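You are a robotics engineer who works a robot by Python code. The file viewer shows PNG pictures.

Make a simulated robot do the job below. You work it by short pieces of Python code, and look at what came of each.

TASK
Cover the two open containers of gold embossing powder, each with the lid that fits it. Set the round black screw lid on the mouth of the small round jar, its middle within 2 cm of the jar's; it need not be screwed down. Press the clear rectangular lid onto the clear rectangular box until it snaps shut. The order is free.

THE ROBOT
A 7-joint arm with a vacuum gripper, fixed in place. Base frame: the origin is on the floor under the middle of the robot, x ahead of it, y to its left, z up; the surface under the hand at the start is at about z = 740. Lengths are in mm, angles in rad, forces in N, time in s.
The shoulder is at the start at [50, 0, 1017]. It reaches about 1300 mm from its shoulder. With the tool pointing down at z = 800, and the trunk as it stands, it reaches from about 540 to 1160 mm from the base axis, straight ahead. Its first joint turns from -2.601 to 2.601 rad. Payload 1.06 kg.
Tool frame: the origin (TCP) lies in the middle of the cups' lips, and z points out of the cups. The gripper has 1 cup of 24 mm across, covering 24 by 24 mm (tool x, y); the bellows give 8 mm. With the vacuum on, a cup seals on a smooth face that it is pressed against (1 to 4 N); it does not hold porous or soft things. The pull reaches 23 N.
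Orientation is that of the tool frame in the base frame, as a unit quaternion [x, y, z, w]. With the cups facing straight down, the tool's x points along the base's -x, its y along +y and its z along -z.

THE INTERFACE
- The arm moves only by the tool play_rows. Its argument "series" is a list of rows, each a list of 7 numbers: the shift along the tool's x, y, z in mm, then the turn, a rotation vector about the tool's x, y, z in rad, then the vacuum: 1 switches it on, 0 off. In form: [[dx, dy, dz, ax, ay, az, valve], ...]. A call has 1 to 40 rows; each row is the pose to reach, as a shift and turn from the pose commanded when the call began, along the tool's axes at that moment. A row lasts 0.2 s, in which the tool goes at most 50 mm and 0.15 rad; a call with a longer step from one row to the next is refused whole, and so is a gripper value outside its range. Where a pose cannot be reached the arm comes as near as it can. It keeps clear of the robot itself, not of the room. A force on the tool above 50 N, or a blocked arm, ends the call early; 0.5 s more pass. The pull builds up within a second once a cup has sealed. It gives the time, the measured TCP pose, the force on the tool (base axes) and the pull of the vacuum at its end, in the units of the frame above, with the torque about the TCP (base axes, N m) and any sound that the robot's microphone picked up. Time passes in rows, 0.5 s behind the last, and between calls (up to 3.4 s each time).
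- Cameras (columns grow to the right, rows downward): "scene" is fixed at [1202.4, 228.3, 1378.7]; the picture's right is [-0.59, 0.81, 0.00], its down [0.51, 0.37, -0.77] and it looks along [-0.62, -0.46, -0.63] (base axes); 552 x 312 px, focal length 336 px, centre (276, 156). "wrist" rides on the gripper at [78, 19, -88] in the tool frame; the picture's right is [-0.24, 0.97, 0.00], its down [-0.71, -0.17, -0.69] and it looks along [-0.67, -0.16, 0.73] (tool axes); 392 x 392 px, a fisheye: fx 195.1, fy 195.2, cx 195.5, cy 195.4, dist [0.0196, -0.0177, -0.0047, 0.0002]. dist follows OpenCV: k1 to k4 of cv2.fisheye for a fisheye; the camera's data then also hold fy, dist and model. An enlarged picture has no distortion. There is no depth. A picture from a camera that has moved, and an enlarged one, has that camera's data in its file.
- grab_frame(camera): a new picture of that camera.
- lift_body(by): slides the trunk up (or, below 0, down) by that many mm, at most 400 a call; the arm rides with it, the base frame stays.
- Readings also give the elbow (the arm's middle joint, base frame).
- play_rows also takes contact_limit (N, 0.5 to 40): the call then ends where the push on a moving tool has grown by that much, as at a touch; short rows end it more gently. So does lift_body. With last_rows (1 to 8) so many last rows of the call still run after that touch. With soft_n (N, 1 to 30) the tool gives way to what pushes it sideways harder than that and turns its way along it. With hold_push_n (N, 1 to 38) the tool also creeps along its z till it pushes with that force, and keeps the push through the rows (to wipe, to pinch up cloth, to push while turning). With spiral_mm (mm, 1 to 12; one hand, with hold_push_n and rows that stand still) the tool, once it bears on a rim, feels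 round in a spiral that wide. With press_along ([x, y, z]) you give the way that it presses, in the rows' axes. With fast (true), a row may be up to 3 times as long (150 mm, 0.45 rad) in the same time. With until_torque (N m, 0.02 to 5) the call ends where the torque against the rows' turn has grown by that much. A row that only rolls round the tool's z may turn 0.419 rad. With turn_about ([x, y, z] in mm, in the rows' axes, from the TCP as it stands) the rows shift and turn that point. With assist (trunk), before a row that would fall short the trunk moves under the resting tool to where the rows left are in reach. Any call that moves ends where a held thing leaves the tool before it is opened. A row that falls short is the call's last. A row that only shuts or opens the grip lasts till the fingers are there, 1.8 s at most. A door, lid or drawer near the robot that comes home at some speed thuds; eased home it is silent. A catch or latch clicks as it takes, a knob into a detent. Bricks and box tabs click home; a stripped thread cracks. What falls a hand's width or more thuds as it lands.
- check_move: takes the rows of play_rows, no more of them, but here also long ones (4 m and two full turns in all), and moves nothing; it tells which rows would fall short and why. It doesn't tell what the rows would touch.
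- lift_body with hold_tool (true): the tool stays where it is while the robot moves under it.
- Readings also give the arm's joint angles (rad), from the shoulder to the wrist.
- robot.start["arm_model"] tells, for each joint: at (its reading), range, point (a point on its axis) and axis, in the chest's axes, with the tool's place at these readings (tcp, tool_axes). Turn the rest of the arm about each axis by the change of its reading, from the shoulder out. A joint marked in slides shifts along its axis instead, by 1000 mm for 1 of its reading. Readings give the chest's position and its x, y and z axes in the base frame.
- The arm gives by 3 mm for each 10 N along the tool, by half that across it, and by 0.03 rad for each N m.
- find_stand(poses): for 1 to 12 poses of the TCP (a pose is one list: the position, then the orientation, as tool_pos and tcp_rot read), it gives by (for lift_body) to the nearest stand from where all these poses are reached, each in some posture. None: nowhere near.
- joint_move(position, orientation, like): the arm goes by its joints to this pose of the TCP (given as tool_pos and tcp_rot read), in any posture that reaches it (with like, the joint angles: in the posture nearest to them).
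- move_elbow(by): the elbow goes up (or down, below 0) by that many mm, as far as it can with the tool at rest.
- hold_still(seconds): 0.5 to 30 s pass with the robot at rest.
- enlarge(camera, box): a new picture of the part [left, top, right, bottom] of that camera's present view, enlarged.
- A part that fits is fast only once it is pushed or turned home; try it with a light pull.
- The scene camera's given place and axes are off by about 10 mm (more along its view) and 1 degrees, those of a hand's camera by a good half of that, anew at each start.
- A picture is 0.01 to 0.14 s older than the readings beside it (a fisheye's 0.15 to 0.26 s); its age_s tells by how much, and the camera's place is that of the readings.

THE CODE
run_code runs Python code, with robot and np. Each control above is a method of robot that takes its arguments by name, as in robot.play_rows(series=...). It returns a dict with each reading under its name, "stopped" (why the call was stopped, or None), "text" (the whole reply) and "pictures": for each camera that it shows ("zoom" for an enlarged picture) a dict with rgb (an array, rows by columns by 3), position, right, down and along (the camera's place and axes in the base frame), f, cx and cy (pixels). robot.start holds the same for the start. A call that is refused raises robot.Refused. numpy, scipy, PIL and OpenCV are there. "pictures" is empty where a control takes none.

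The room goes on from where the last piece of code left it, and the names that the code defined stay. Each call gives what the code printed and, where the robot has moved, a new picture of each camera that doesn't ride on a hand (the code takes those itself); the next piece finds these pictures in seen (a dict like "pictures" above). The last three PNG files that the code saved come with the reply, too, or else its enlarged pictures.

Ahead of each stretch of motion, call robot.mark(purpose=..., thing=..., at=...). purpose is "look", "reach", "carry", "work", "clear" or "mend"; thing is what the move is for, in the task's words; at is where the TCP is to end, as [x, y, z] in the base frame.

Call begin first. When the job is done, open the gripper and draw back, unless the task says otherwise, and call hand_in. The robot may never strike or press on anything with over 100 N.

Request:
begin()

```text
The code runs in /workdir/runs/start0.
clock: 0.0
tool_pos: [612.5, -158.1, 1000.5]
tcp_rot: [0.0, 1.0, 0.0, 0.001]
force: [0.0, -0.4, 0.7]
moment: [0.02, 0.03, 0.01]
pull: 0.1
joint angles: [0.272, 1.866, 0.054, 0.077, 0.0, -1.866, -0.272]
elbow: [522.0, -130.6, 1168.4]
trunk travel left (down, up): [-512.0, 198.0]
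chest position: [0.9, -0.9, 1017.4]
chest axes: [[1.0, 0.0, 0.0], [0.0, 1.0, 0.0], [0.0, 0.0, 1.0]]
at 0 s; pictures: scene
```

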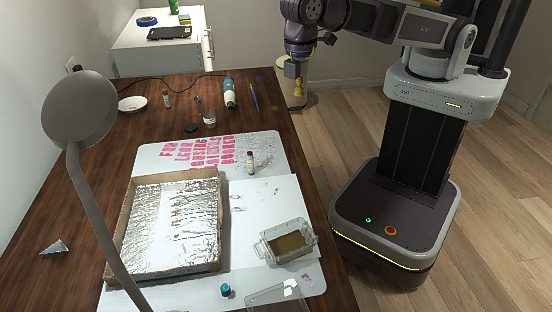

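```python
from PIL import Image
import cv2
print({k:v for k,v in robot.start.items() if k not in('pictures',)})
def save(p,name,scale=1):
    im=Image.fromarray(p['rgb'])
    if scale!=1: im=im.resize((int(im.width*scale),int(im.height*scale)),Image.LANCZOS)
    im.save(name)
def info(p): return {k:(v if k!='rgb' else v.shape) for k,v in p.items()}
z1=robot.enlarge(camera='scene',box=[230,205,340,312])['pictures']['zoom']; print(info(z1)); save(z1,'z1.png')
z2=robot.enlarge(camera='scene',box=[160,85,240,145])['pictures']['zoom']; print(info(z2)); save(z2,'z2.png')
w=robot.grab_frame(camera='wrist')['pictures']['wrist']; print(info(w)); save(w,'w.png',2)
```

```text
{'stopped': None, 'text': 'clock: 0.0\ntool_pos: [612.5, -158.1, 1000.5]\ntcp_rot: [0.0, 1.0, 0.0, 0.001]\nforce: [0.0, -0.4, 0.7]\nmoment: [0.02, 0.03, 0.01]\npull: 0.1\njoint angles: [0.272, 1.866, 0.054, 0.077, 0.0, -1.866, -0.272]\nelbow: [522.0, -130.6, 1168.4]\ntrunk travel left (down, up): [-512.0, 198.0]\nchest position: [0.9, -0.9, 1017.4]\nchest axes: [[1.0, 0.0, 0.0], [0.0, 1.0, 0.0], [0.0, 0.0, 1.0]]', 'clock': 0.0, 'tool_pos': [612.5, -158.1, 1000.5], 'tcp_rot': [0.0, 1.0, 0.0, 0.001], 'force': [0.0, -0.4, 0.7], 'moment': [0.02, 0.03, 0.01], 'pull': 0.1, 'joint angles': [0.272, 1.866, 0.054, 0.077, 0.0, -1.866, -0.272], 'elbow': [522.0, -130.6, 1168.4], 'trunk travel left (down, up)': [-512.0, 198.0], 'chest position': [0.9, -0.9, 1017.4], 'chest axes': [[1.0, 0.0, 0.0], [0.0, 1.0, 0.0], [0.0, 0.0, 1.0]], 'arm_model': {'at': [0.27192, 1.86488, 0.05376, 0.07749, 0.0, -1.86488, -0.2721], 'range': [[-2.56563, 2.56563], [0.66323, 2.40855], [0.0, 0.31416], [0.0, 0.31416], [-2.86234, 2.86234], [-2.00713, 2.00713], [-3.00197, 3.00197]], 'point': [[50.0, 0.0, -129.9], [50.0, 0.0, 0.1], [431.4, -106.4, 120.0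], [521.3, -131.5, 148.3], [521.3, -131.5, 148.3], [613.4, -157.2, 177.3], [613.4, -157.2, 112.3]], 'axis': [[0.0, 0.0, -1.0], [-0.2687, -0.9632, 0.0], [0.9219, -0.2571, 0.2899], [0.9219, -0.2571, 0.2899], [0.9219, -0.2571, 0.2899], [-0.2687, -0.9632, 0.0], [0.0, 0.0, -1.0]], 'slides': [False, False, True, True, False, False, False], 'tcp': [613.4, -157.2, -15.7], 'tool_axes': [[-1.0, 0.0, 0.0], [0.0, 1.0, 0.0], [0.0, 0.0, -1.0]]}}
{'position': array([1202.4,  228.3, 1378.7]), 'right': array([-0.5917,  0.8062,  0.    ]), 'down': array([ 0.5101,  0.3744, -0.7743]), 'along': array([-0.6242, -0.4582, -0.6328]), 'f': 978.7, 'cx': 249.8, 'cy': -142.9, 'age_s': 0.071, 'rgb': (312, 552, 3)}
{'position': array([1202.4,  228.3, 1378.7]), 'right': array([-0.5917,  0.8062,  0.    ]), 'down': array([ 0.5101,  0.3744, -0.7743]), 'along': array([-0.6242, -0.4582, -0.6328]), 'f': 1745.4, 'cx': 671.2, 'cy': 369.2, 'age_s': 0.071, 'rgb': (312, 552, 3)}
{'position': array([ 534.8, -138.7, 1089.4]), 'right': array([0.2347, 0.9721, 0.0012]), 'down': array([ 0.7079, -0.1717,  0.6851]), 'along': array([ 0.6662, -0.1599, -0.7285]), 'f': 195.1, 'cx': 195.5, 'cy': 195.4, 'fy': 195.2, 'dist': array([ 0.0196, -0.0177, -0.0047,  0.0002]), 'model': 'fisheye', 'age_s': 0.17, 'rgb': (392, 392, 3)}
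at 0 s; pictures: z1.png, z2.png, w.png
```

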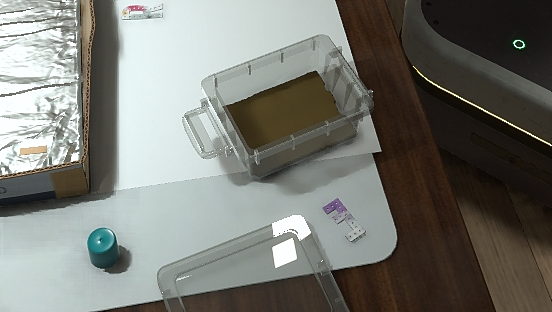

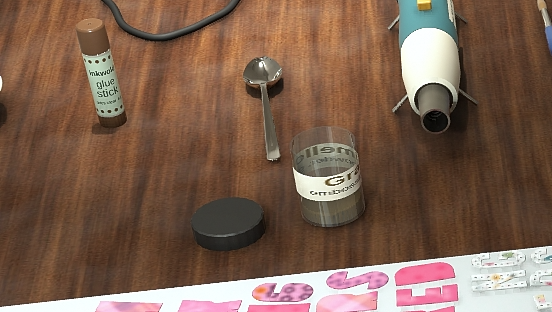

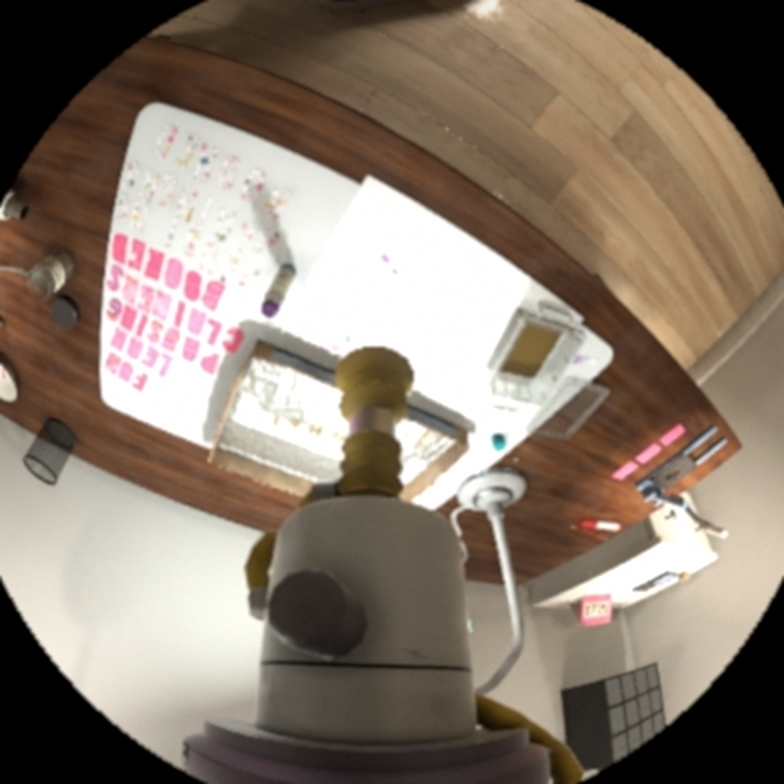

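```python
def ray(p,u,v):
    if p.get('model')=='fisheye':
        K=np.array([[p['f'],0,p['cx']],[0,p['fy'],p['cy']],[0,0,1]])
        x,y=cv2.fisheye.undistortPoints(np.array([[[u,v]]],float),K,np.array(p['dist'],float))[0,0]
    else:
        x,y=(u-p['cx'])/p['f'],(v-p['cy'])/p.get('fy',p['f'])
    d=x*np.array(p['right'])+y*np.array(p['down'])+np.array(p['along'])
    return np.array(p['position'],float),d/np.linalg.norm(d)
def hit(p,u,v,z):
    o,d=ray(p,u,v); return o+d*(z-o[2])/d[2]
def proj(p,P):
    q=np.array(P,float)-p['position']; x,y,z=q@p['right'],q@p['down'],q@p['along']
    if p.get('model')=='fisheye':
        r=np.hypot(x,y); th=np.arctan2(r,z); k=p['dist']; td=th*(1+k[0]*th**2+k[1]*th**4+k[2]*th**6+k[3]*th**8)
        return np.array([p['cx']+p['f']*td*x/r,p['cy']+p['fy']*td*y/r])
    return np.array([p['cx']+p['f']*x/z,p['cy']+p.get('fy',p['f'])*y/z])
def tri(obs):
    A=np.zeros((3,3));b=np.zeros(3)
    rs=[ray(*o) for o in obs]
    for o,d in rs:
        M=np.eye(3)-np.outer(d,d);A+=M;b+=M@o
    P=np.linalg.solve(A,b)
    return P,[round(float(np.linalg.norm(np.cross(P-o,d))),1) for o,d in rs]
np.set_printoptions(precision=1,suppress=True)
print('black lid',hit(z2,228,216,752),'jar base',hit(z2,332,207,740))
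print('box',hit(z1,285,95,790))
w0=w
wa=robot.enlarge(camera='wrist',box=[230,135,320,225])['pictures']['zoom']; print(info(wa)); save(wa,'wa.png',2)
wb=robot.enlarge(camera='wrist',box=[0,110,60,170])['pictures']['zoom']; print(info(wb)); save(wb,'wb.png',2)
z3=robot.enlarge(camera='scene',box=[245,210,337,272])['pictures']['zoom']; print(info(z3)); save(z3,'z3.png',2)
```

```text
black lid [ 626.9 -543.7  752. ] jar base [ 568.5 -511.6  740. ]
box [828.5 -14.2 790. ]
{'position': array([ 534.8, -138.7, 1089.4]), 'right': array([0.2, 1. , 0. ]), 'down': array([ 0.7, -0.2,  0.7]), 'along': array([ 0.7, -0.2, -0.7]), 'f': 667.0, 'cx': -119.5, 'cy': 260.9, 'age_s': 0.17, 'rgb': (392, 392, 3)}
{'position': array([ 534.8, -138.7, 1089.4]), 'right': array([0.2, 1. , 0. ]), 'down': array([ 0.7, -0.2,  0.7]), 'along': array([ 0.7, -0.2, -0.7]), 'f': 395.7, 'cx': 721.5, 'cy': 384.3, 'age_s': 0.17, 'rgb': (392, 392, 3)}
{'position': array([1202.4,  228.3, 1378.7]), 'right': array([-0.6,  0.8,  0. ]), 'down': array([ 0.5,  0.4, -0.8]), 'along': array([-0.6, -0.5, -0.6]), 'f': 1689.1, 'cx': 200.5, 'cy': -271.7, 'age_s': 0.071, 'rgb': (312, 552, 3)}
at 0 s; pictures: wa.png, wb.png, z3.png
```

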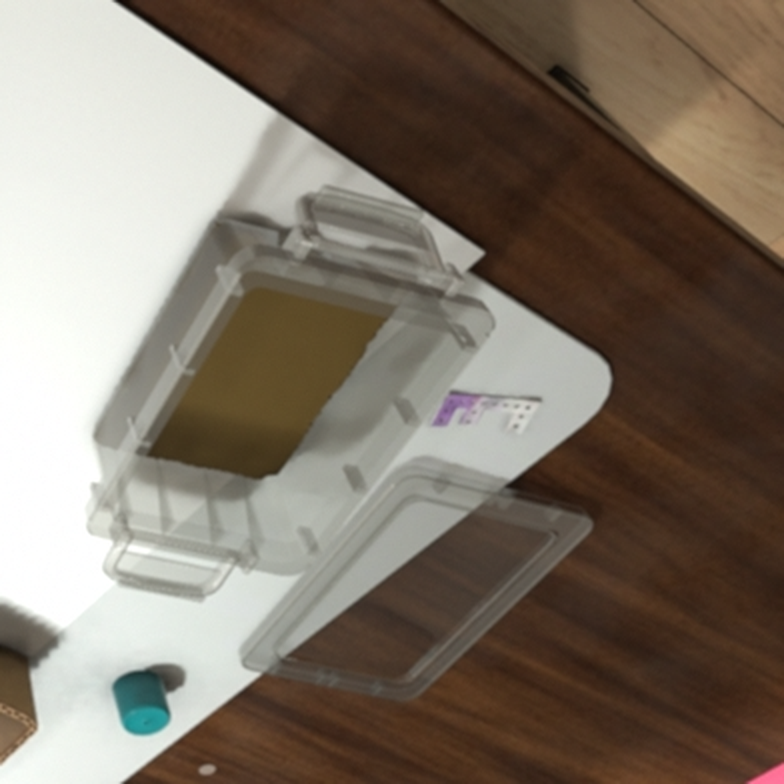

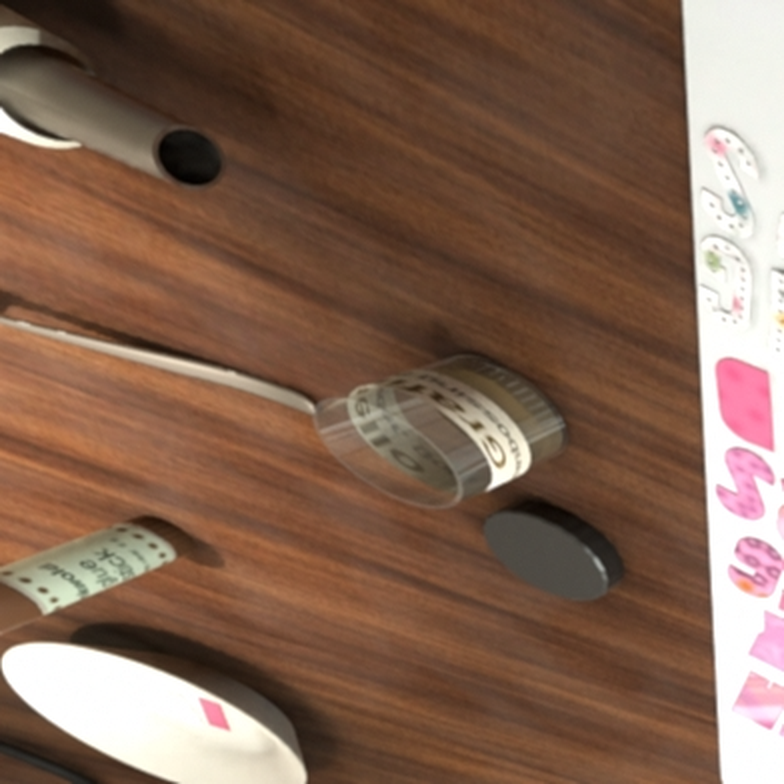

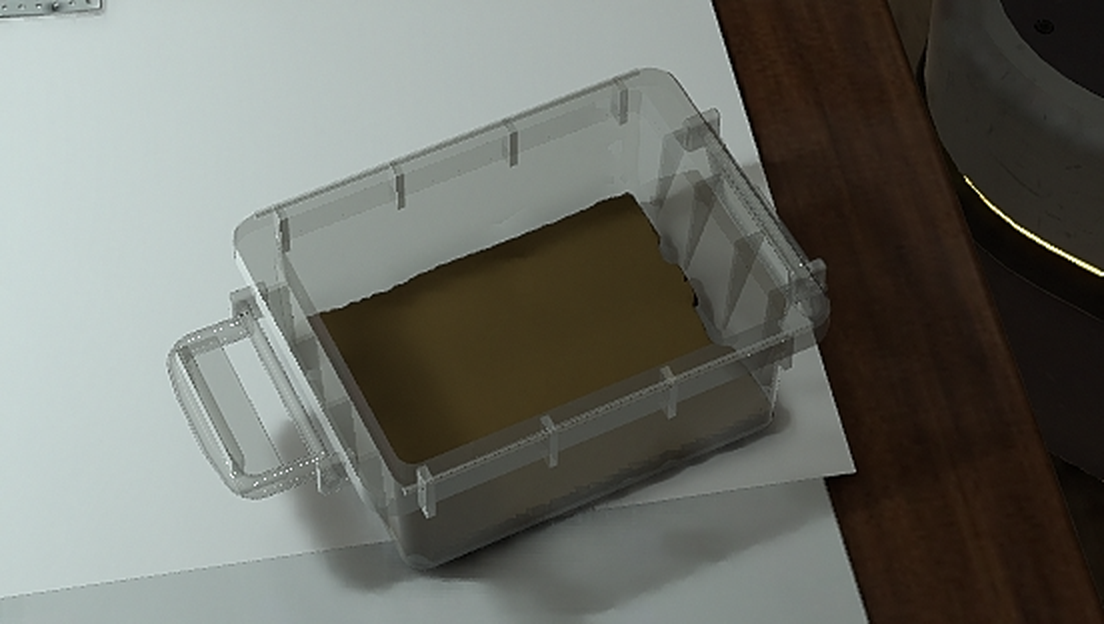

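```python
np.set_printoptions(precision=2,suppress=True)
# paper corner, and stickers as table checks
print('paper corner',tri([(z3,857/2,473/2),(wa,486/2,252/2)]), hit(z3,857/2,473/2,741),hit(wa,486/2,252/2,741))
print('teal cap top',tri([(z1,101,239),(wa,146/2,720/2)]))
for n,a,b in [('c1',(232,222),(82,530)),('c2',(662,60),(243,240)),('c3',(838,322),(503,310)),('c4',(392,500),(300,580))]:
    print(n,tri([(z3,a[0]/2,a[1]/2),(wa,b[0]/2,b[1]/2)]))
for b in [(410,455),(598,515),(412,703),(238,665)]: print('lid',hit(wa,b[0]/2,b[1]/2,748))
print('lid scene',hit(z1,155,268,748),hit(z1,303,211,748))
print('black top',tri([(z2,228,216),(wb,546/2,555/2)]))
print('jar mouth',tri([(z2,324,146),(wb,388/2,451/2)]))
wc=robot.enlarge(camera='wrist',box=[155,155,221,221])['pictures']['zoom']; print(info(wc)); save(wc,'wc.png',2)
s0=robot.grab_frame(camera='scene')['pictures']['scene']; save(s0,'s0.png',2)
wd=robot.enlarge(camera='wrist',box=[200,210,340,350])['pictures']['zoom']; print(info(wd)); save(wd,'wd.png',2)
```

```text
paper corner (array([797.69,  39.84, 731.72]), [13.3, 13.3]) [796.85  53.93 741.  ] [796.41  23.41 741.  ]
teal cap top (array([979.86, -76.65, 750.44]), [12.4, 12.4])
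c1 (array([845.48, -95.44, 772.26]), [12.9, 12.9])
c2 (array([749.6 , -43.78, 768.91]), [12.8, 12.8])
c3 (array([790.95,  28.48, 769.73]), [12.4, 12.4])
c4 (array([884.39, -24.59, 774.11]), [14.3, 14.3])
lid [868.46   5.36 748.  ]
lid [912.9   71.82 748.  ]
lid [1006.36   17.88  748.  ]
lid [965.7  -50.41 748.  ]
lid scene [970.16 -21.31 748.  ] [876.33  35.53 748.  ]
black top (array([ 611.4 , -571.68,  746.63]), [13.5, 13.5])
jar mouth (array([ 555.8 , -532.46,  787.03]), [13.8, 13.8])
{'position': array([ 534.8, -138.7, 1089.4]), 'right': array([0.23, 0.97, 0.  ]), 'down': array([ 0.71, -0.17,  0.69]), 'along': array([ 0.67, -0.16, -0.73]), 'f': 1131.4, 'cx': 240.9, 'cy': 240.5, 'age_s': 0.17, 'rgb': (392, 392, 3)}
{'position': array([ 534.8, -138.7, 1089.4]), 'right': array([0.23, 0.97, 0.  ]), 'down': array([ 0.71, -0.17,  0.69]), 'along': array([ 0.67, -0.16, -0.73]), 'f': 292.2, 'cx': -1.1, 'cy': -22.1, 'age_s': 0.17, 'rgb': (392, 392, 3)}
at 0 s; pictures: wc.png, s0.png, wd.png
```

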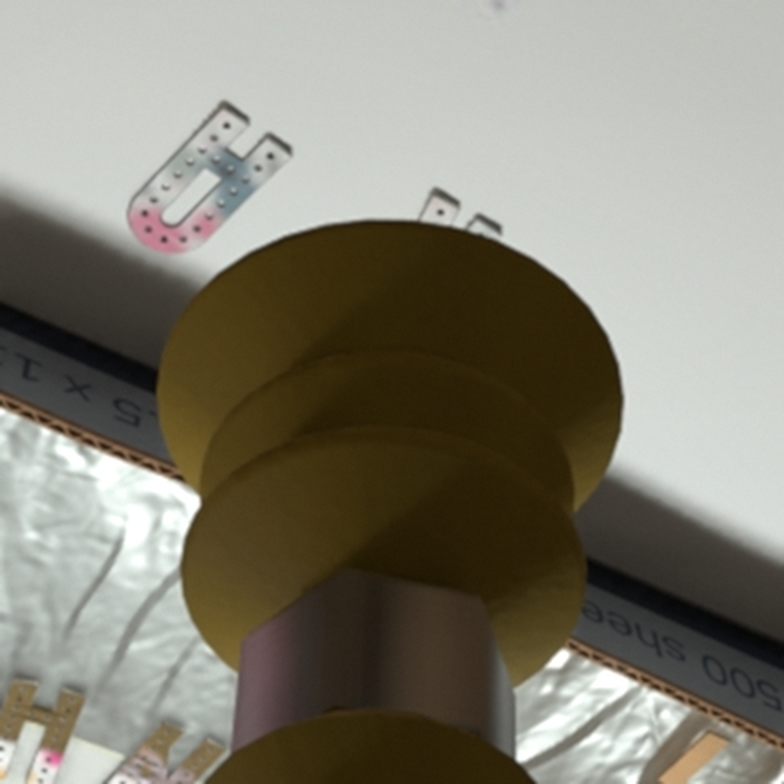

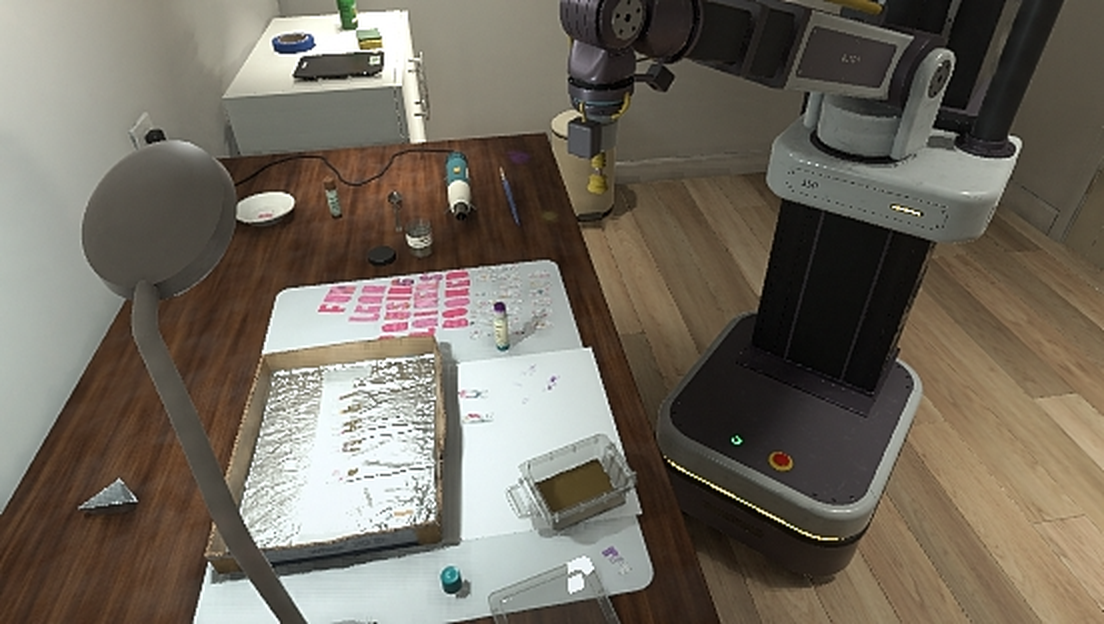

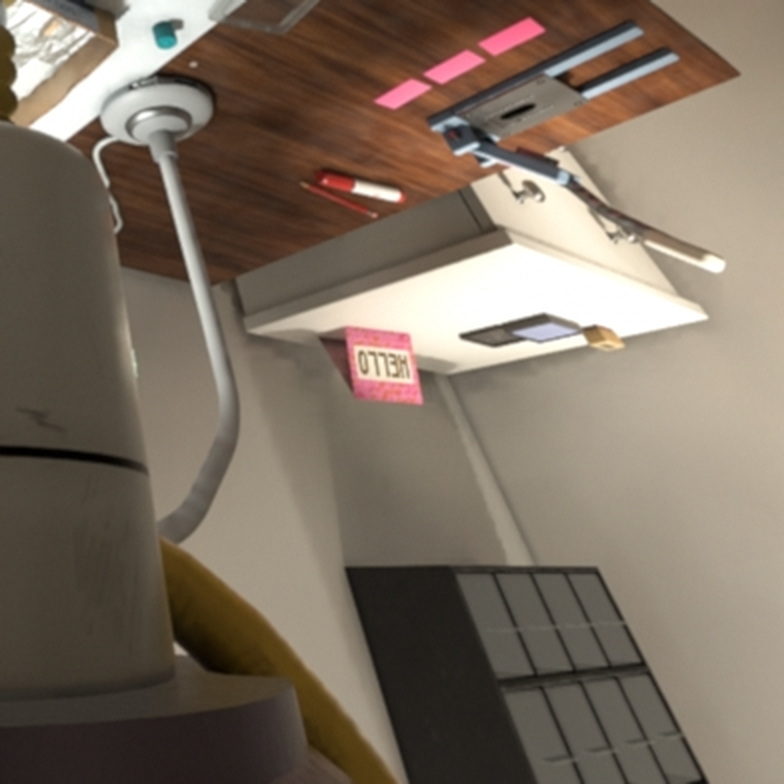

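```python
import time
from scipy.spatial.transform import Rotation as Rot
t=time.time()
def enl(cam,box): return robot.enlarge(camera=cam,box=[int(round(b)) for b in box])['pictures']['zoom']
views={}
def tiles(name,r,boxes):
    views[name]=dict(pos=np.array(r['tool_pos']),rot=np.array(r['tcp_rot']),full=robot.grab_frame(camera='wrist')['pictures']['wrist'],t=[enl('wrist',b) for b in boxes])
bx=[[x,y,x+80,y+80] for x,y in [(40,50),(110,60),(40,120),(110,120),(180,90),(180,150),(240,150),(90,170)]]
tiles('v0',robot.start,bx)
views['v0']['t']+= [wa,wb]
print(time.time()-t)
sc_t=[enl('scene',[x,y,x+110,y+62]) for x,y in [(140,110),(200,120),(200,175),(230,250),(130,240),(120,165)]]
print(proj(s0,robot.start['tool_pos']),proj(s0,w0['position']))
zc=enl('scene',[245,45,355,107]); save(zc,'zc.png',2); print(proj(zc,robot.start['tool_pos'])*2, proj(zc,w0['position'])*2)
zd=enl('scene',[215,0,405,107]); save(zd,'zd.png',2)
print(time.time()-t)
print(hit(wd,79,54,760))
```

```text
3.9372642040252686
[292.05  90.67] [319.33  45.02]
[472.34 459.2 ] [746.12   1.01]
6.676603317260742
[1083.   -101.63  760.  ]
at 0 s; pictures: zc.png, zd.png
```

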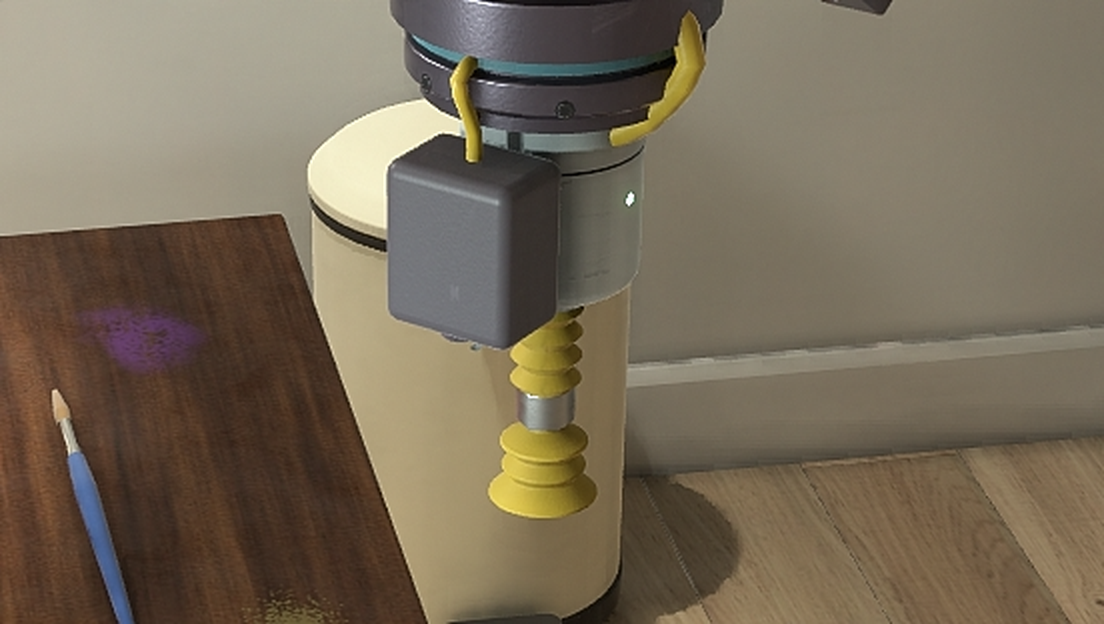

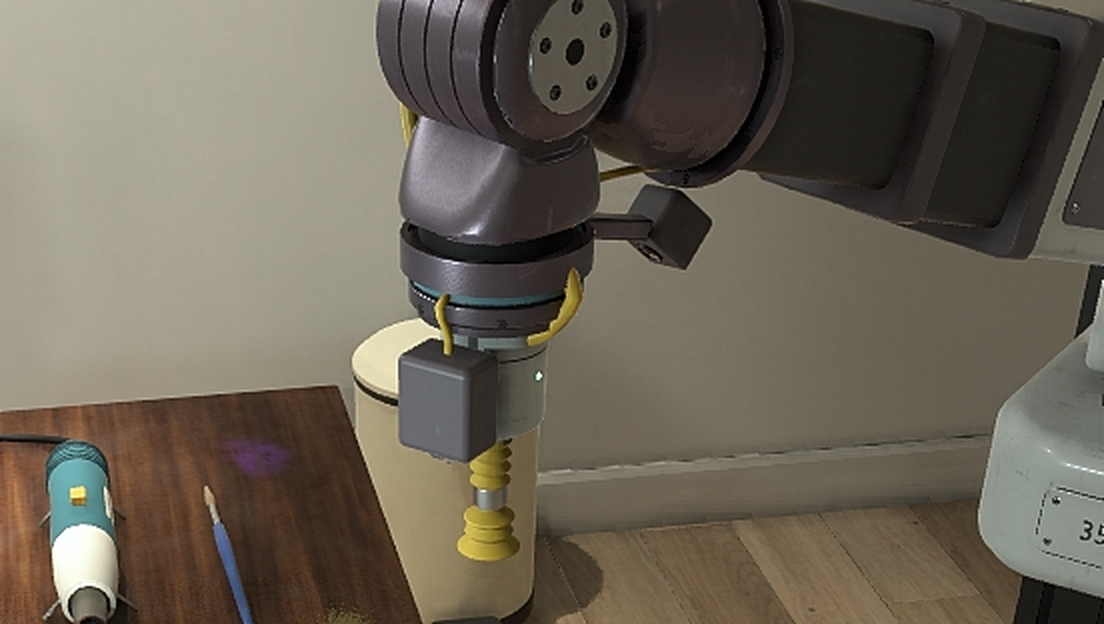

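```python
R0=Rot.from_quat([0,1,0,0])
def Ryaw(y): return Rot.from_euler('z',y)*R0
last=robot.start
def mkrows(pts,Rs,valve,base=None):
    b=base or last
    p0=np.array(b['tool_pos']); Rb=Rot.from_quat(b['tcp_rot'])
    vs=valve if hasattr(valve,'__len__') else [valve]*len(pts)
    return [[*map(float,Rb.inv().apply(np.array(p)-p0)),*map(float,(Rb.inv()*R).as_rotvec()),int(v)] for p,R,v in zip(pts,Rs,vs)]
def ease(n):
    t=np.arange(1,n+1)/n; return 0.5-0.5*np.cos(np.pi*t)
def path(ctrl,Rt,valve,vmax=42,nmin=3):
    # Bezier from the present pose through control points, eased
    p0=np.array(last['tool_pos']); Rb=Rot.from_quat(last['tcp_rot'])
    C=np.array([p0]+[np.array(c,float) for c in ctrl])
    from scipy.special import comb
    u=np.linspace(0,1,400); m=len(C)-1
    B=sum(comb(m,i)*(u**i*(1-u)**(m-i))[:,None]*C[i] for i in range(m+1))
    s=np.r_[0,np.cumsum(np.linalg.norm(np.diff(B,axis=0),axis=1))]
    rv=(Rb.inv()*Rt).as_rotvec()
    n=max(nmin,int(np.ceil(1.571*s[-1]/vmax)),int(np.ceil(1.571*np.linalg.norm(rv)/0.13)))
    e=ease(n)
    pts=np.array([np.interp(e*s[-1],s,B[:,k]) for k in range(3)]).T
    return mkrows(pts,[Rb*Rot.from_rotvec(rv*x) for x in e],valve),pts
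def play(rows,**k):
    global last
    last=robot.play_rows(series=rows,**k); print(last['text']); return last
tgt=[622,-570,830]
rows,pts=path([[622,-520,930],tgt],Ryaw(-0.8),0)
print(len(rows)); print(robot.check_move(series=rows)['text'])
q=Ryaw(-0.8).as_quat().tolist(); q2=Ryaw(-0.25).as_quat().tolist()
print(robot.find_stand(poses=[[622,-570,745]+q,[565,-535,790]+q,[935,10,742]+q2,[820,-35,775]+q2])['text'])
```

```text
18
every row is in reach
by: 0.0
at 0 s; pictures: scene
```

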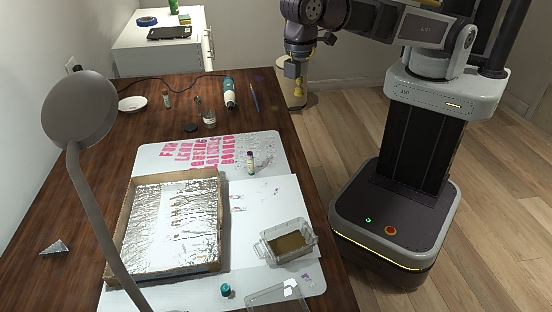

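```python
robot.mark(purpose='reach',thing='round black screw lid',at=[622,-570,752])
play(rows)
bx=[[x,y,x+80,y+80] for x,y in [(150,90),(130,50),(210,60),(230,120),(280,90),(280,150),(80,100),(230,180)]]
tiles('v1',last,bx)
save(views['v1']['full'],'w.png',2)
save(views['v1']['t'][0],'a.png',2)
c=proj(s0,last['tool_pos'])+[7,3]
sc1=enl('scene',[c[0]-46,c[1]-18,c[0]+46,c[1]+34]); save(sc1,'b.png',2)
```

```text
clock: 4.2
tool_pos: [621.1, -569.0, 829.7]
tcp_rot: [0.39, 0.921, 0.0, -0.001]
force: [0.5, -0.7, -0.2]
moment: [0.01, 0.01, 0.0]
pull: 0.1
joint angles: [0.784, 1.578, 0.154, 0.175, 0.002, -1.58, 0.017]
elbow: [551.2, -500.9, 1020.3]
joints allow a turn about the tool's z of: [2.967, -2.967]
trunk travel left (down, up): [-512.0, 198.0]
chest position: [0.9, -1.0, 1017.4]
chest axes: [[1.0, 0.0, 0.0], [0.0, 1.0, 0.0001], [0.0, -0.0001, 1.0]]
at 4 s; pictures: scene, w.png, a.png, b.png
```

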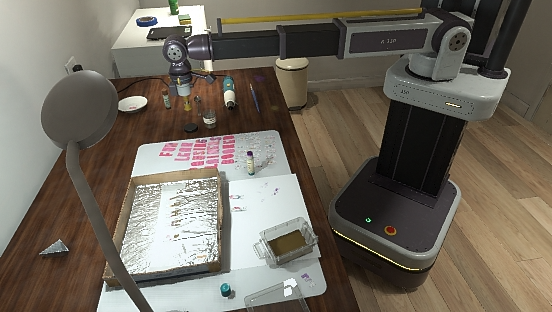

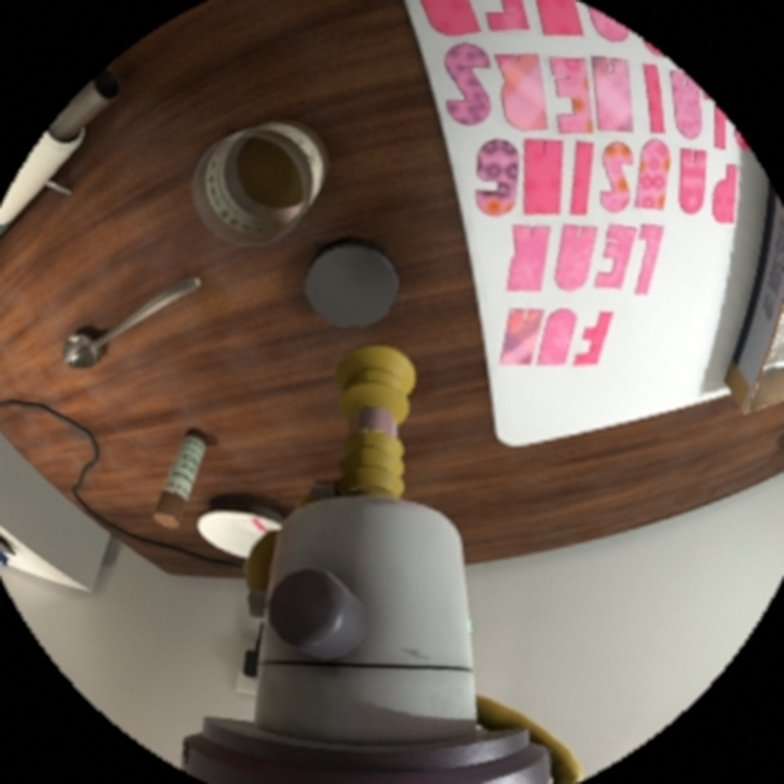

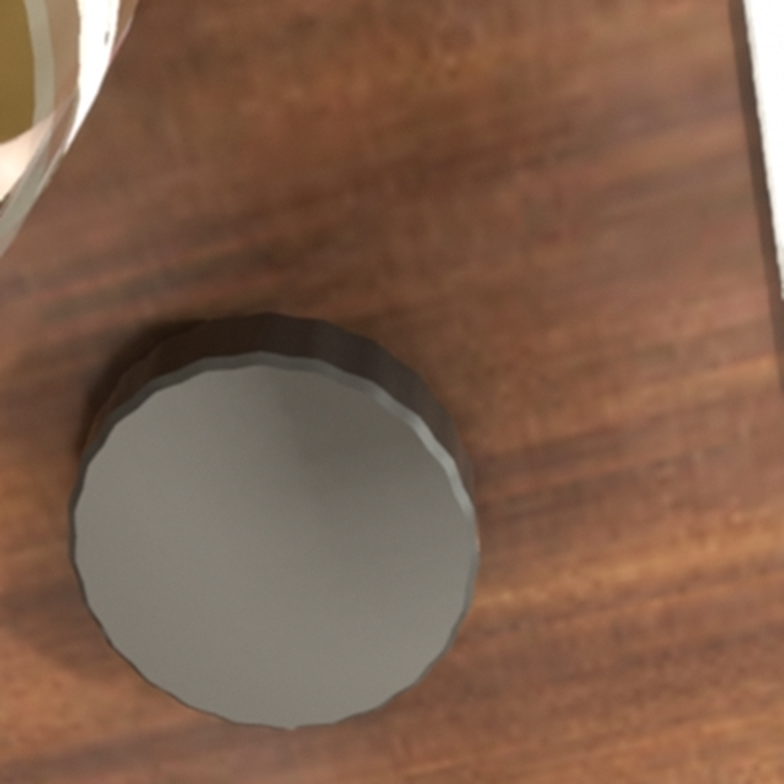

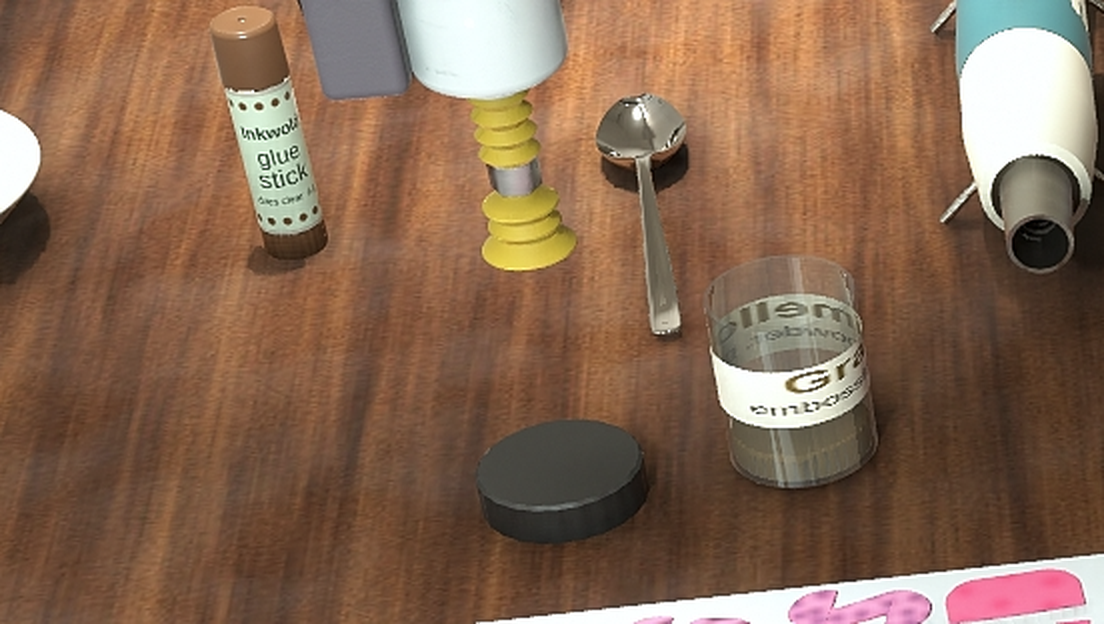

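```python
from scipy.optimize import least_squares
cal={'w':np.zeros(6),'s':np.zeros(6)}
def kind(p): return 's' if abs(p['position'][0]-1202.4)<1 and abs(p['position'][2]-1378.7)<1 else 'w'
def C(p,c=None):
    x=(c or cal)[kind(p)]
    M=np.array([p['right'],p['down'],p['along']],float).T
    U,_,V=np.linalg.svd(M); M=U@V
    M2=M@Rot.from_rotvec(x[:3]).as_matrix()
    q=dict(p); q['position']=np.array(p['position'])+M@x[3:]; q['right'],q['down'],q['along']=M2.T
    return q
def projN(p,P):
    q=np.atleast_2d(P)-p['position']; z=q@p['along']
    return np.stack([p['cx']+p['f']*(q@p['right'])/z,p['cy']+p['f']*(q@p['down'])/z],-1),z
def hitN(p,uv,z):
    uv=np.atleast_2d(uv); d=((uv[:,0]-p['cx'])/p['f'])[:,None]*p['right']+((uv[:,1]-p['cy'])/p['f'])[:,None]*p['down']+p['along']
    return p['position']+d*((z-p['position'][2])/d[:,2])[:,None]
def ortho(p,x0,x1,y0,y1,z,res):
    # columns: +x, rows: -y (a view from above)
    X,Y=np.meshgrid(np.arange(x0,x1,res),np.arange(y1,y0,-res))
    uv,zz=projN(p,np.stack([X.ravel(),Y.ravel(),np.full(X.size,z)],-1)); uv[zz<=1]=-10
    u=uv[:,0].reshape(X.shape).astype(np.float32); v=uv[:,1].reshape(X.shape).astype(np.float32)
    h,w_=p['rgb'].shape[:2]
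    return cv2.remap(p['rgb'],u,v,cv2.INTER_CUBIC),(u>1)&(v>1)&(u<w_-2)&(v<h-2)
def mosaic(ts,*a):
    out=None
    for i,p in enumerate(ts):
        im,m=ortho(C(p),*a)
        if out is None: out=np.zeros_like(im); idx=-np.ones(m.shape,int)
        m=m&(idx<0); out[m]=im[m]; idx[m]=i
    return out,idx
ext=(480,860,-620,-250,741,0.7)
ms=[mosaic(t,*ext)[0] for t in (views['v0']['t'],views['v1']['t'],sc_t)]
Image.fromarray(np.hstack(ms)).save('m.png')
jar1=enl('wrist',[88,52,168,132]); save(jar1,'a.png',2)
```

```text
at 4 s; pictures: m.png, a.png
```

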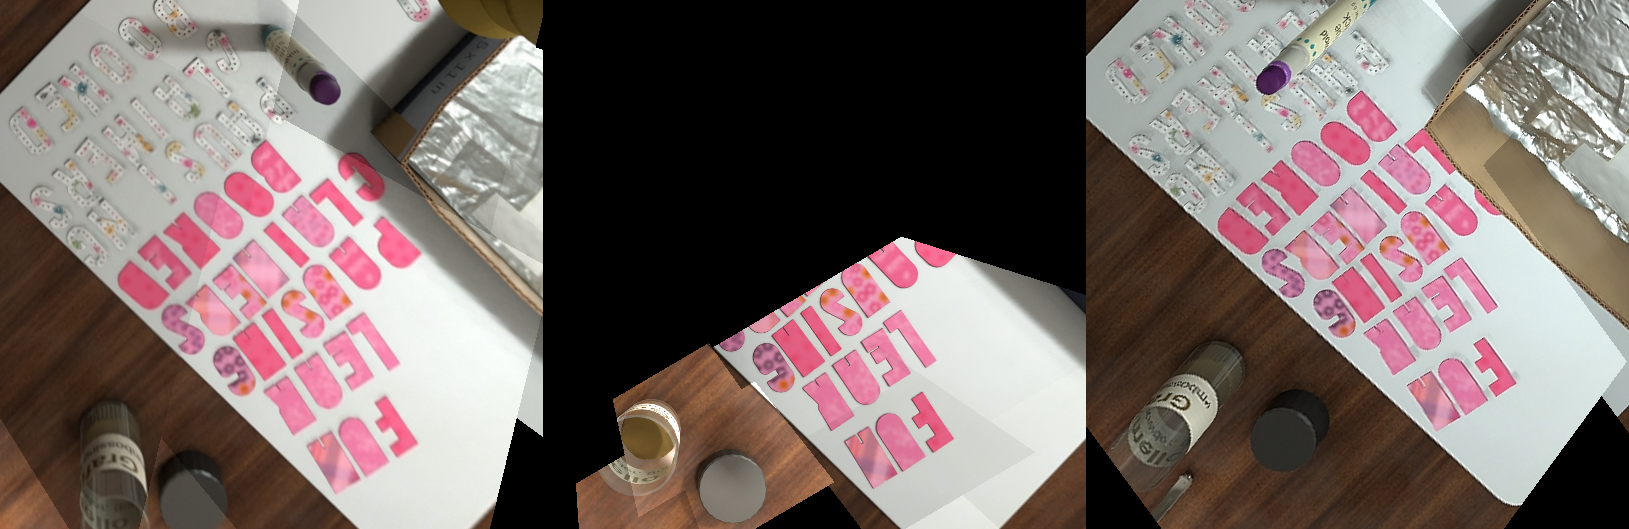

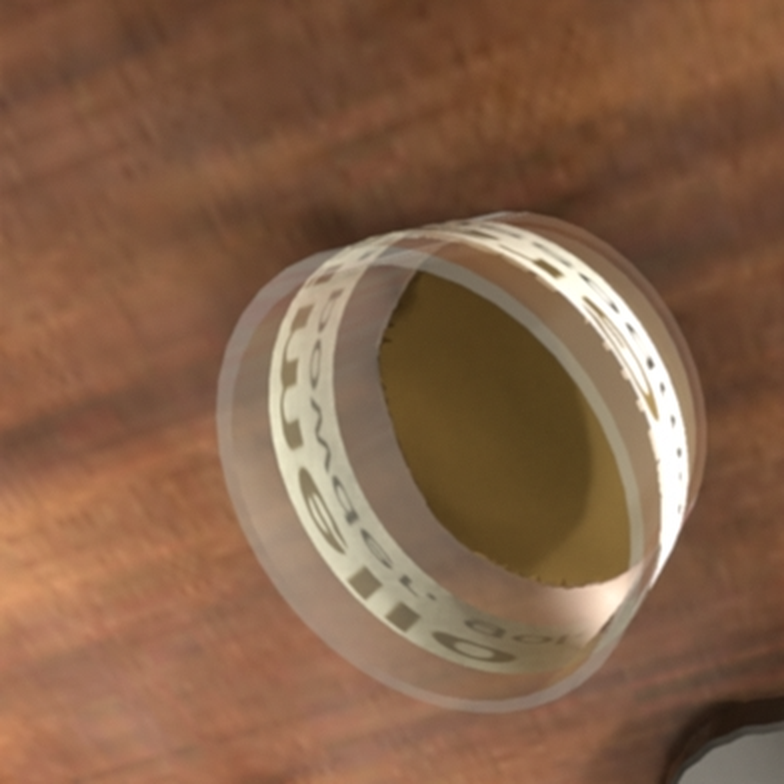

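```python
views['v1']['t']+=[enl('wrist',[x,y,x+70,y+70]) for x,y in [(210,5),(265,25)]]
def feat(im):
    g=im[...,1].astype(np.float32); g=cv2.GaussianBlur(g,(0,0),1.0)
    return np.log(g+10)-cv2.GaussianBlur(np.log(g+10),(0,0),6)
def match(tsA,tsB,ext,search=12,half=16,thr=0.8,maxn=150,shift=(0,0)):
    x0,x1,y0,y1,z,res=ext
    def mos(ts):
        F=None
        for i,p in enumerate(ts):
            im,m=ortho(C(p),*ext)
            if F is None: F=np.zeros(m.shape,np.float32); I=-np.ones(m.shape,int)
            if not m.any(): continue
            g=np.log(cv2.GaussianBlur(im[...,1].astype(np.float32),(0,0),0.8)+10); m=cv2.erode(m.astype(np.uint8),np.ones((5,5)))
            mf=m.astype(np.float32)
            f=g-cv2.GaussianBlur(g*mf,(0,0),6)/(cv2.GaussianBlur(mf,(0,0),6)+1e-6)
            mm=(m>0)&(I<0); F[mm]=f[mm]; I[mm]=i
        return F,I
    A,IA=mos(tsA);B,IB=mos(tsB)
    ok=cv2.erode(((IA>=0)&(IB>=0)).astype(np.uint8),np.ones((2*half+1,)*2))
    cs=cv2.goodFeaturesToTrack(A,maxn,0.01,12,mask=ok,blockSize=7)
    out=[]
    if cs is None: return out
    for c in cs[:,0].astype(int):
        x,y=c; xb,yb=x+shift[0],y+shift[1]; r=half+search
        if min(x,y,xb,yb)<r or max(x,xb)>=A.shape[1]-r or max(y,yb)>=A.shape[0]-r: continue
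        m=cv2.matchTemplate(B[yb-r:yb+r+1,xb-r:xb+r+1],A[y-half:y+half+1,x-half:x+half+1],cv2.TM_CCOEFF_NORMED)
        _,v,_,(i,j)=cv2.minMaxLoc(m)
        if v<thr or min(i,j)==0 or max(i,j)==2*search: continue
        di=0.5*(m[j,i-1]-m[j,i+1])/(m[j,i-1]-2*v+m[j,i+1]); dj=0.5*(m[j-1,i]-m[j+1,i])/(m[j-1,i]-2*v+m[j+1,i])
        X,Y=xb+i+di-search,yb+j+dj-search
        ib=IB[int(round(Y)),int(round(X))]
        if ib<0: continue
        pa,pb=tsA[IA[y,x]],tsB[ib]
        out.append((pa,projN(C(pa),[x0+x*res,y1-y*res,z])[0][0],pb,projN(C(pb),[x0+X*res,y1-Y*res,z])[0][0]))
    return out
def px(l,s=2): return (np.array(l,float)+0.5)/s-0.5
cupw=px([(156,392),(170,328),(205,281),(260,243),(330,222),(390,218),(470,229),(540,262),(595,316),(620,375),(622,410),(610,465),(585,505),(165,435),(185,475)])
cups=[(zc,px([(543,491)])[0],np.array(robot.start['tool_pos'])),(sc1,px([(529,246)])[0],views['v1']['pos'])]
lid_obs=[(views['v1']['t'][0],px([(69,538),(88,458),(135,398),(190,364),(265,351),(345,367),(418,415),(462,475),(479,550),(462,618),(415,682),(360,717),(292,729),(215,717),(150,686),(105,640),(78,590)])),
 (sc1,px([(477,477),(644,453),(560,420),(560,509)])),]
jar_obs=[(jar1,px([(216,410),(235,325),(280,272),(350,247),(430,256),(520,304),(590,378),(632,460),(644,540),(632,622),(590,680),(500,712),(420,702),(340,660),(265,577),(228,495)])),
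 (sc1,px([(703,305),(861,292),(780,256)])),(wb,px([(314,413),(463,488),(440,506),(345,395)]))]
def solve(M,extra=None,verbose=True):
    def f(x):
        c={'w':x[:6],'s':x[6:12]}; zt=x[12]; r=[]; cache={}
        def CC(p):
            if id(p) not in cache: cache[id(p)]=C(p,c)
            return cache[id(p)]
        r+=list(x[:3]/0.012)+list(x[3:6]/5)+list(x[6:9]/0.02)+list(x[9:12]/12)+[(zt-742)/4]
        Rb=Rot.from_quat(robot.start['tcp_rot']); p0=np.array(robot.start['tool_pos'])
        P=hitN(CC(wc),cupw,p0[2]); r+=list((np.linalg.norm(P[:,:2]-p0[:2],axis=1)-x[13])/0.15); r.append((x[13]-12)/0.15)
        for p,uv,P in cups: r+=list((projN(CC(p),P)[0][0]-uv)/1.0)
        for obs,k in((lid_obs,14),(jar_obs,18)):
            for p,uv in obs:
                P=hitN(CC(p),uv,x[k+2]); r+=list((np.linalg.norm(P[:,:2]-x[k:k+2],axis=1)-x[k+3])/0.5)
        for pa,ua,pb,ub in M:
            r+=list((hitN(CC(pa),ua,zt)-hitN(CC(pb),ub,zt))[0,:2]/1.2)
        return np.array(r)
    x0=np.r_[cal['w'],cal['s'],742,12,620,-572,752,22,560,-535,790,20]
    s=least_squares(f,x0,loss='soft_l1',x_scale='jac')
    x=s.x; cal['w']=x[:6]; cal['s']=x[6:12]
    sd=np.sqrt(np.diag(np.linalg.inv(s.jac.T@s.jac)))
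    print('w',np.degrees(x[:3]),x[3:6],'s',np.degrees(x[6:9]),x[9:12],'zt',x[12],'cup',x[13]);print('lid',x[14:18],sd[14:18],'jar',x[18:22],sd[18:22])
    if M: print('match med',np.median(np.abs(s.fun[-2*len(M):]))*1.2,len(M))
    return s
s=solve([])
ext=(480,860,-640,-250,742,0.5)
M=match(views['v0']['t'],views['v1']['t'],ext,search=24,maxn=60); print(len(M))
M+=match(sc_t,views['v1']['t'],ext,search=24,maxn=60); print(len(M))
M+=match(sc_t,views['v0']['t'],ext,search=24,maxn=80); print(len(M))
M+=match([z1]+sc_t,[wa]+views['v0']['t'],(620,1000,-280,90,742,0.5),search=30,maxn=300); print(len(M))
s=solve(M)
```

```text
w [ 0.24  0.26 -0.22] [ 3.65  1.91 -1.4 ] s [ 0.85 -1.5   0.54] [ 3.93 -1.68 28.72] zt 742.0 cup 12.480547126352832
lid [ 614.58 -585.12  751.58   22.85] [0.45 0.82 0.95 0.21] jar [ 558.68 -548.39  790.95   20.97] [0.75 0.77 1.33 0.23]
45
87
109
158
w [ 0.29  0.32 -0.06] [ 3.52  2.06 -1.93] s [ 0.98 -0.84  0.57] [-5.    3.76 11.6 ] zt 741.1993019458922 cup 12.526826923946235
lid [ 614.8  -585.52  750.05   23.1 ] [0.34 0.65 0.91 0.14] jar [ 558.21 -548.41  789.96   21.15] [0.3  0.54 0.9  0.15]
match med 0.2632398962674074 158
at 4 s; pictures: 044_zoom.png, 045_zoom.png
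```

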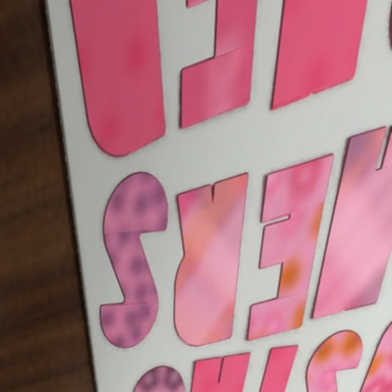

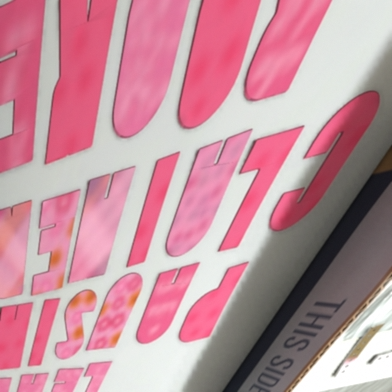

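```python
robot.mark(purpose='reach',thing='round black screw lid',at=[614.8,-585.3,748])
rows,pts=path([[614.8,-585.3,795],[614.8,-585.3,760]],Ryaw(-0.8),0,vmax=25)
play(rows)
bx=[[x,y,x+90,y+90] for x,y in [(140,125),(50,50),(215,20),(250,80),(290,120),(250,160)]]
tiles('v2',last,bx)
p=views['v2']['t'][0]
def circ(p,c,r,col=(0,255,0),im=None,s=2):
    if im is None: im=cv2.resize(p['rgb'],None,fx=s,fy=s,interpolation=cv2.INTER_CUBIC)
    a=np.linspace(0,2*np.pi,60); uv,_=projN(C(p),np.array(c)+r*np.stack([np.cos(a),np.sin(a),0*a],-1))
    for u in (uv+0.5)*s-0.5: cv2.circle(im,tuple(int(round(k)) for k in u),1,col,-1)
    return im
Image.fromarray(circ(p,s.x[14:17],s.x[17])).save('a.png')
sc2=enl('scene',[150,95,242,147]); Image.fromarray(circ(sc2,last['tool_pos'],12.5,im=circ(sc2,s.x[14:17],s.x[17]))).save('b.png')
save(views['v2']['full'],'w.png',2)
```

```text
clock: 5.6
tool_pos: [617.1, -584.3, 759.8]
tcp_rot: [0.39, 0.921, 0.0, -0.001]
force: [-0.4, 0.0, -0.1]
moment: [-0.01, -0.01, 0.01]
pull: 0.0
joint angles: [0.801, 1.492, 0.159, 0.178, 0.002, -1.494, 0.002]
elbow: [549.9, -513.5, 961.8]
joints allow a turn about the tool's z of: [2.967, -2.967]
trunk travel left (down, up): [-512.0, 198.0]
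chest position: [0.9, -1.0, 1017.4]
chest axes: [[1.0, 0.0, 0.0], [0.0, 1.0, 0.0001], [0.0, -0.0001, 1.0]]
at 6 s; pictures: scene, a.png, b.png, w.png
```

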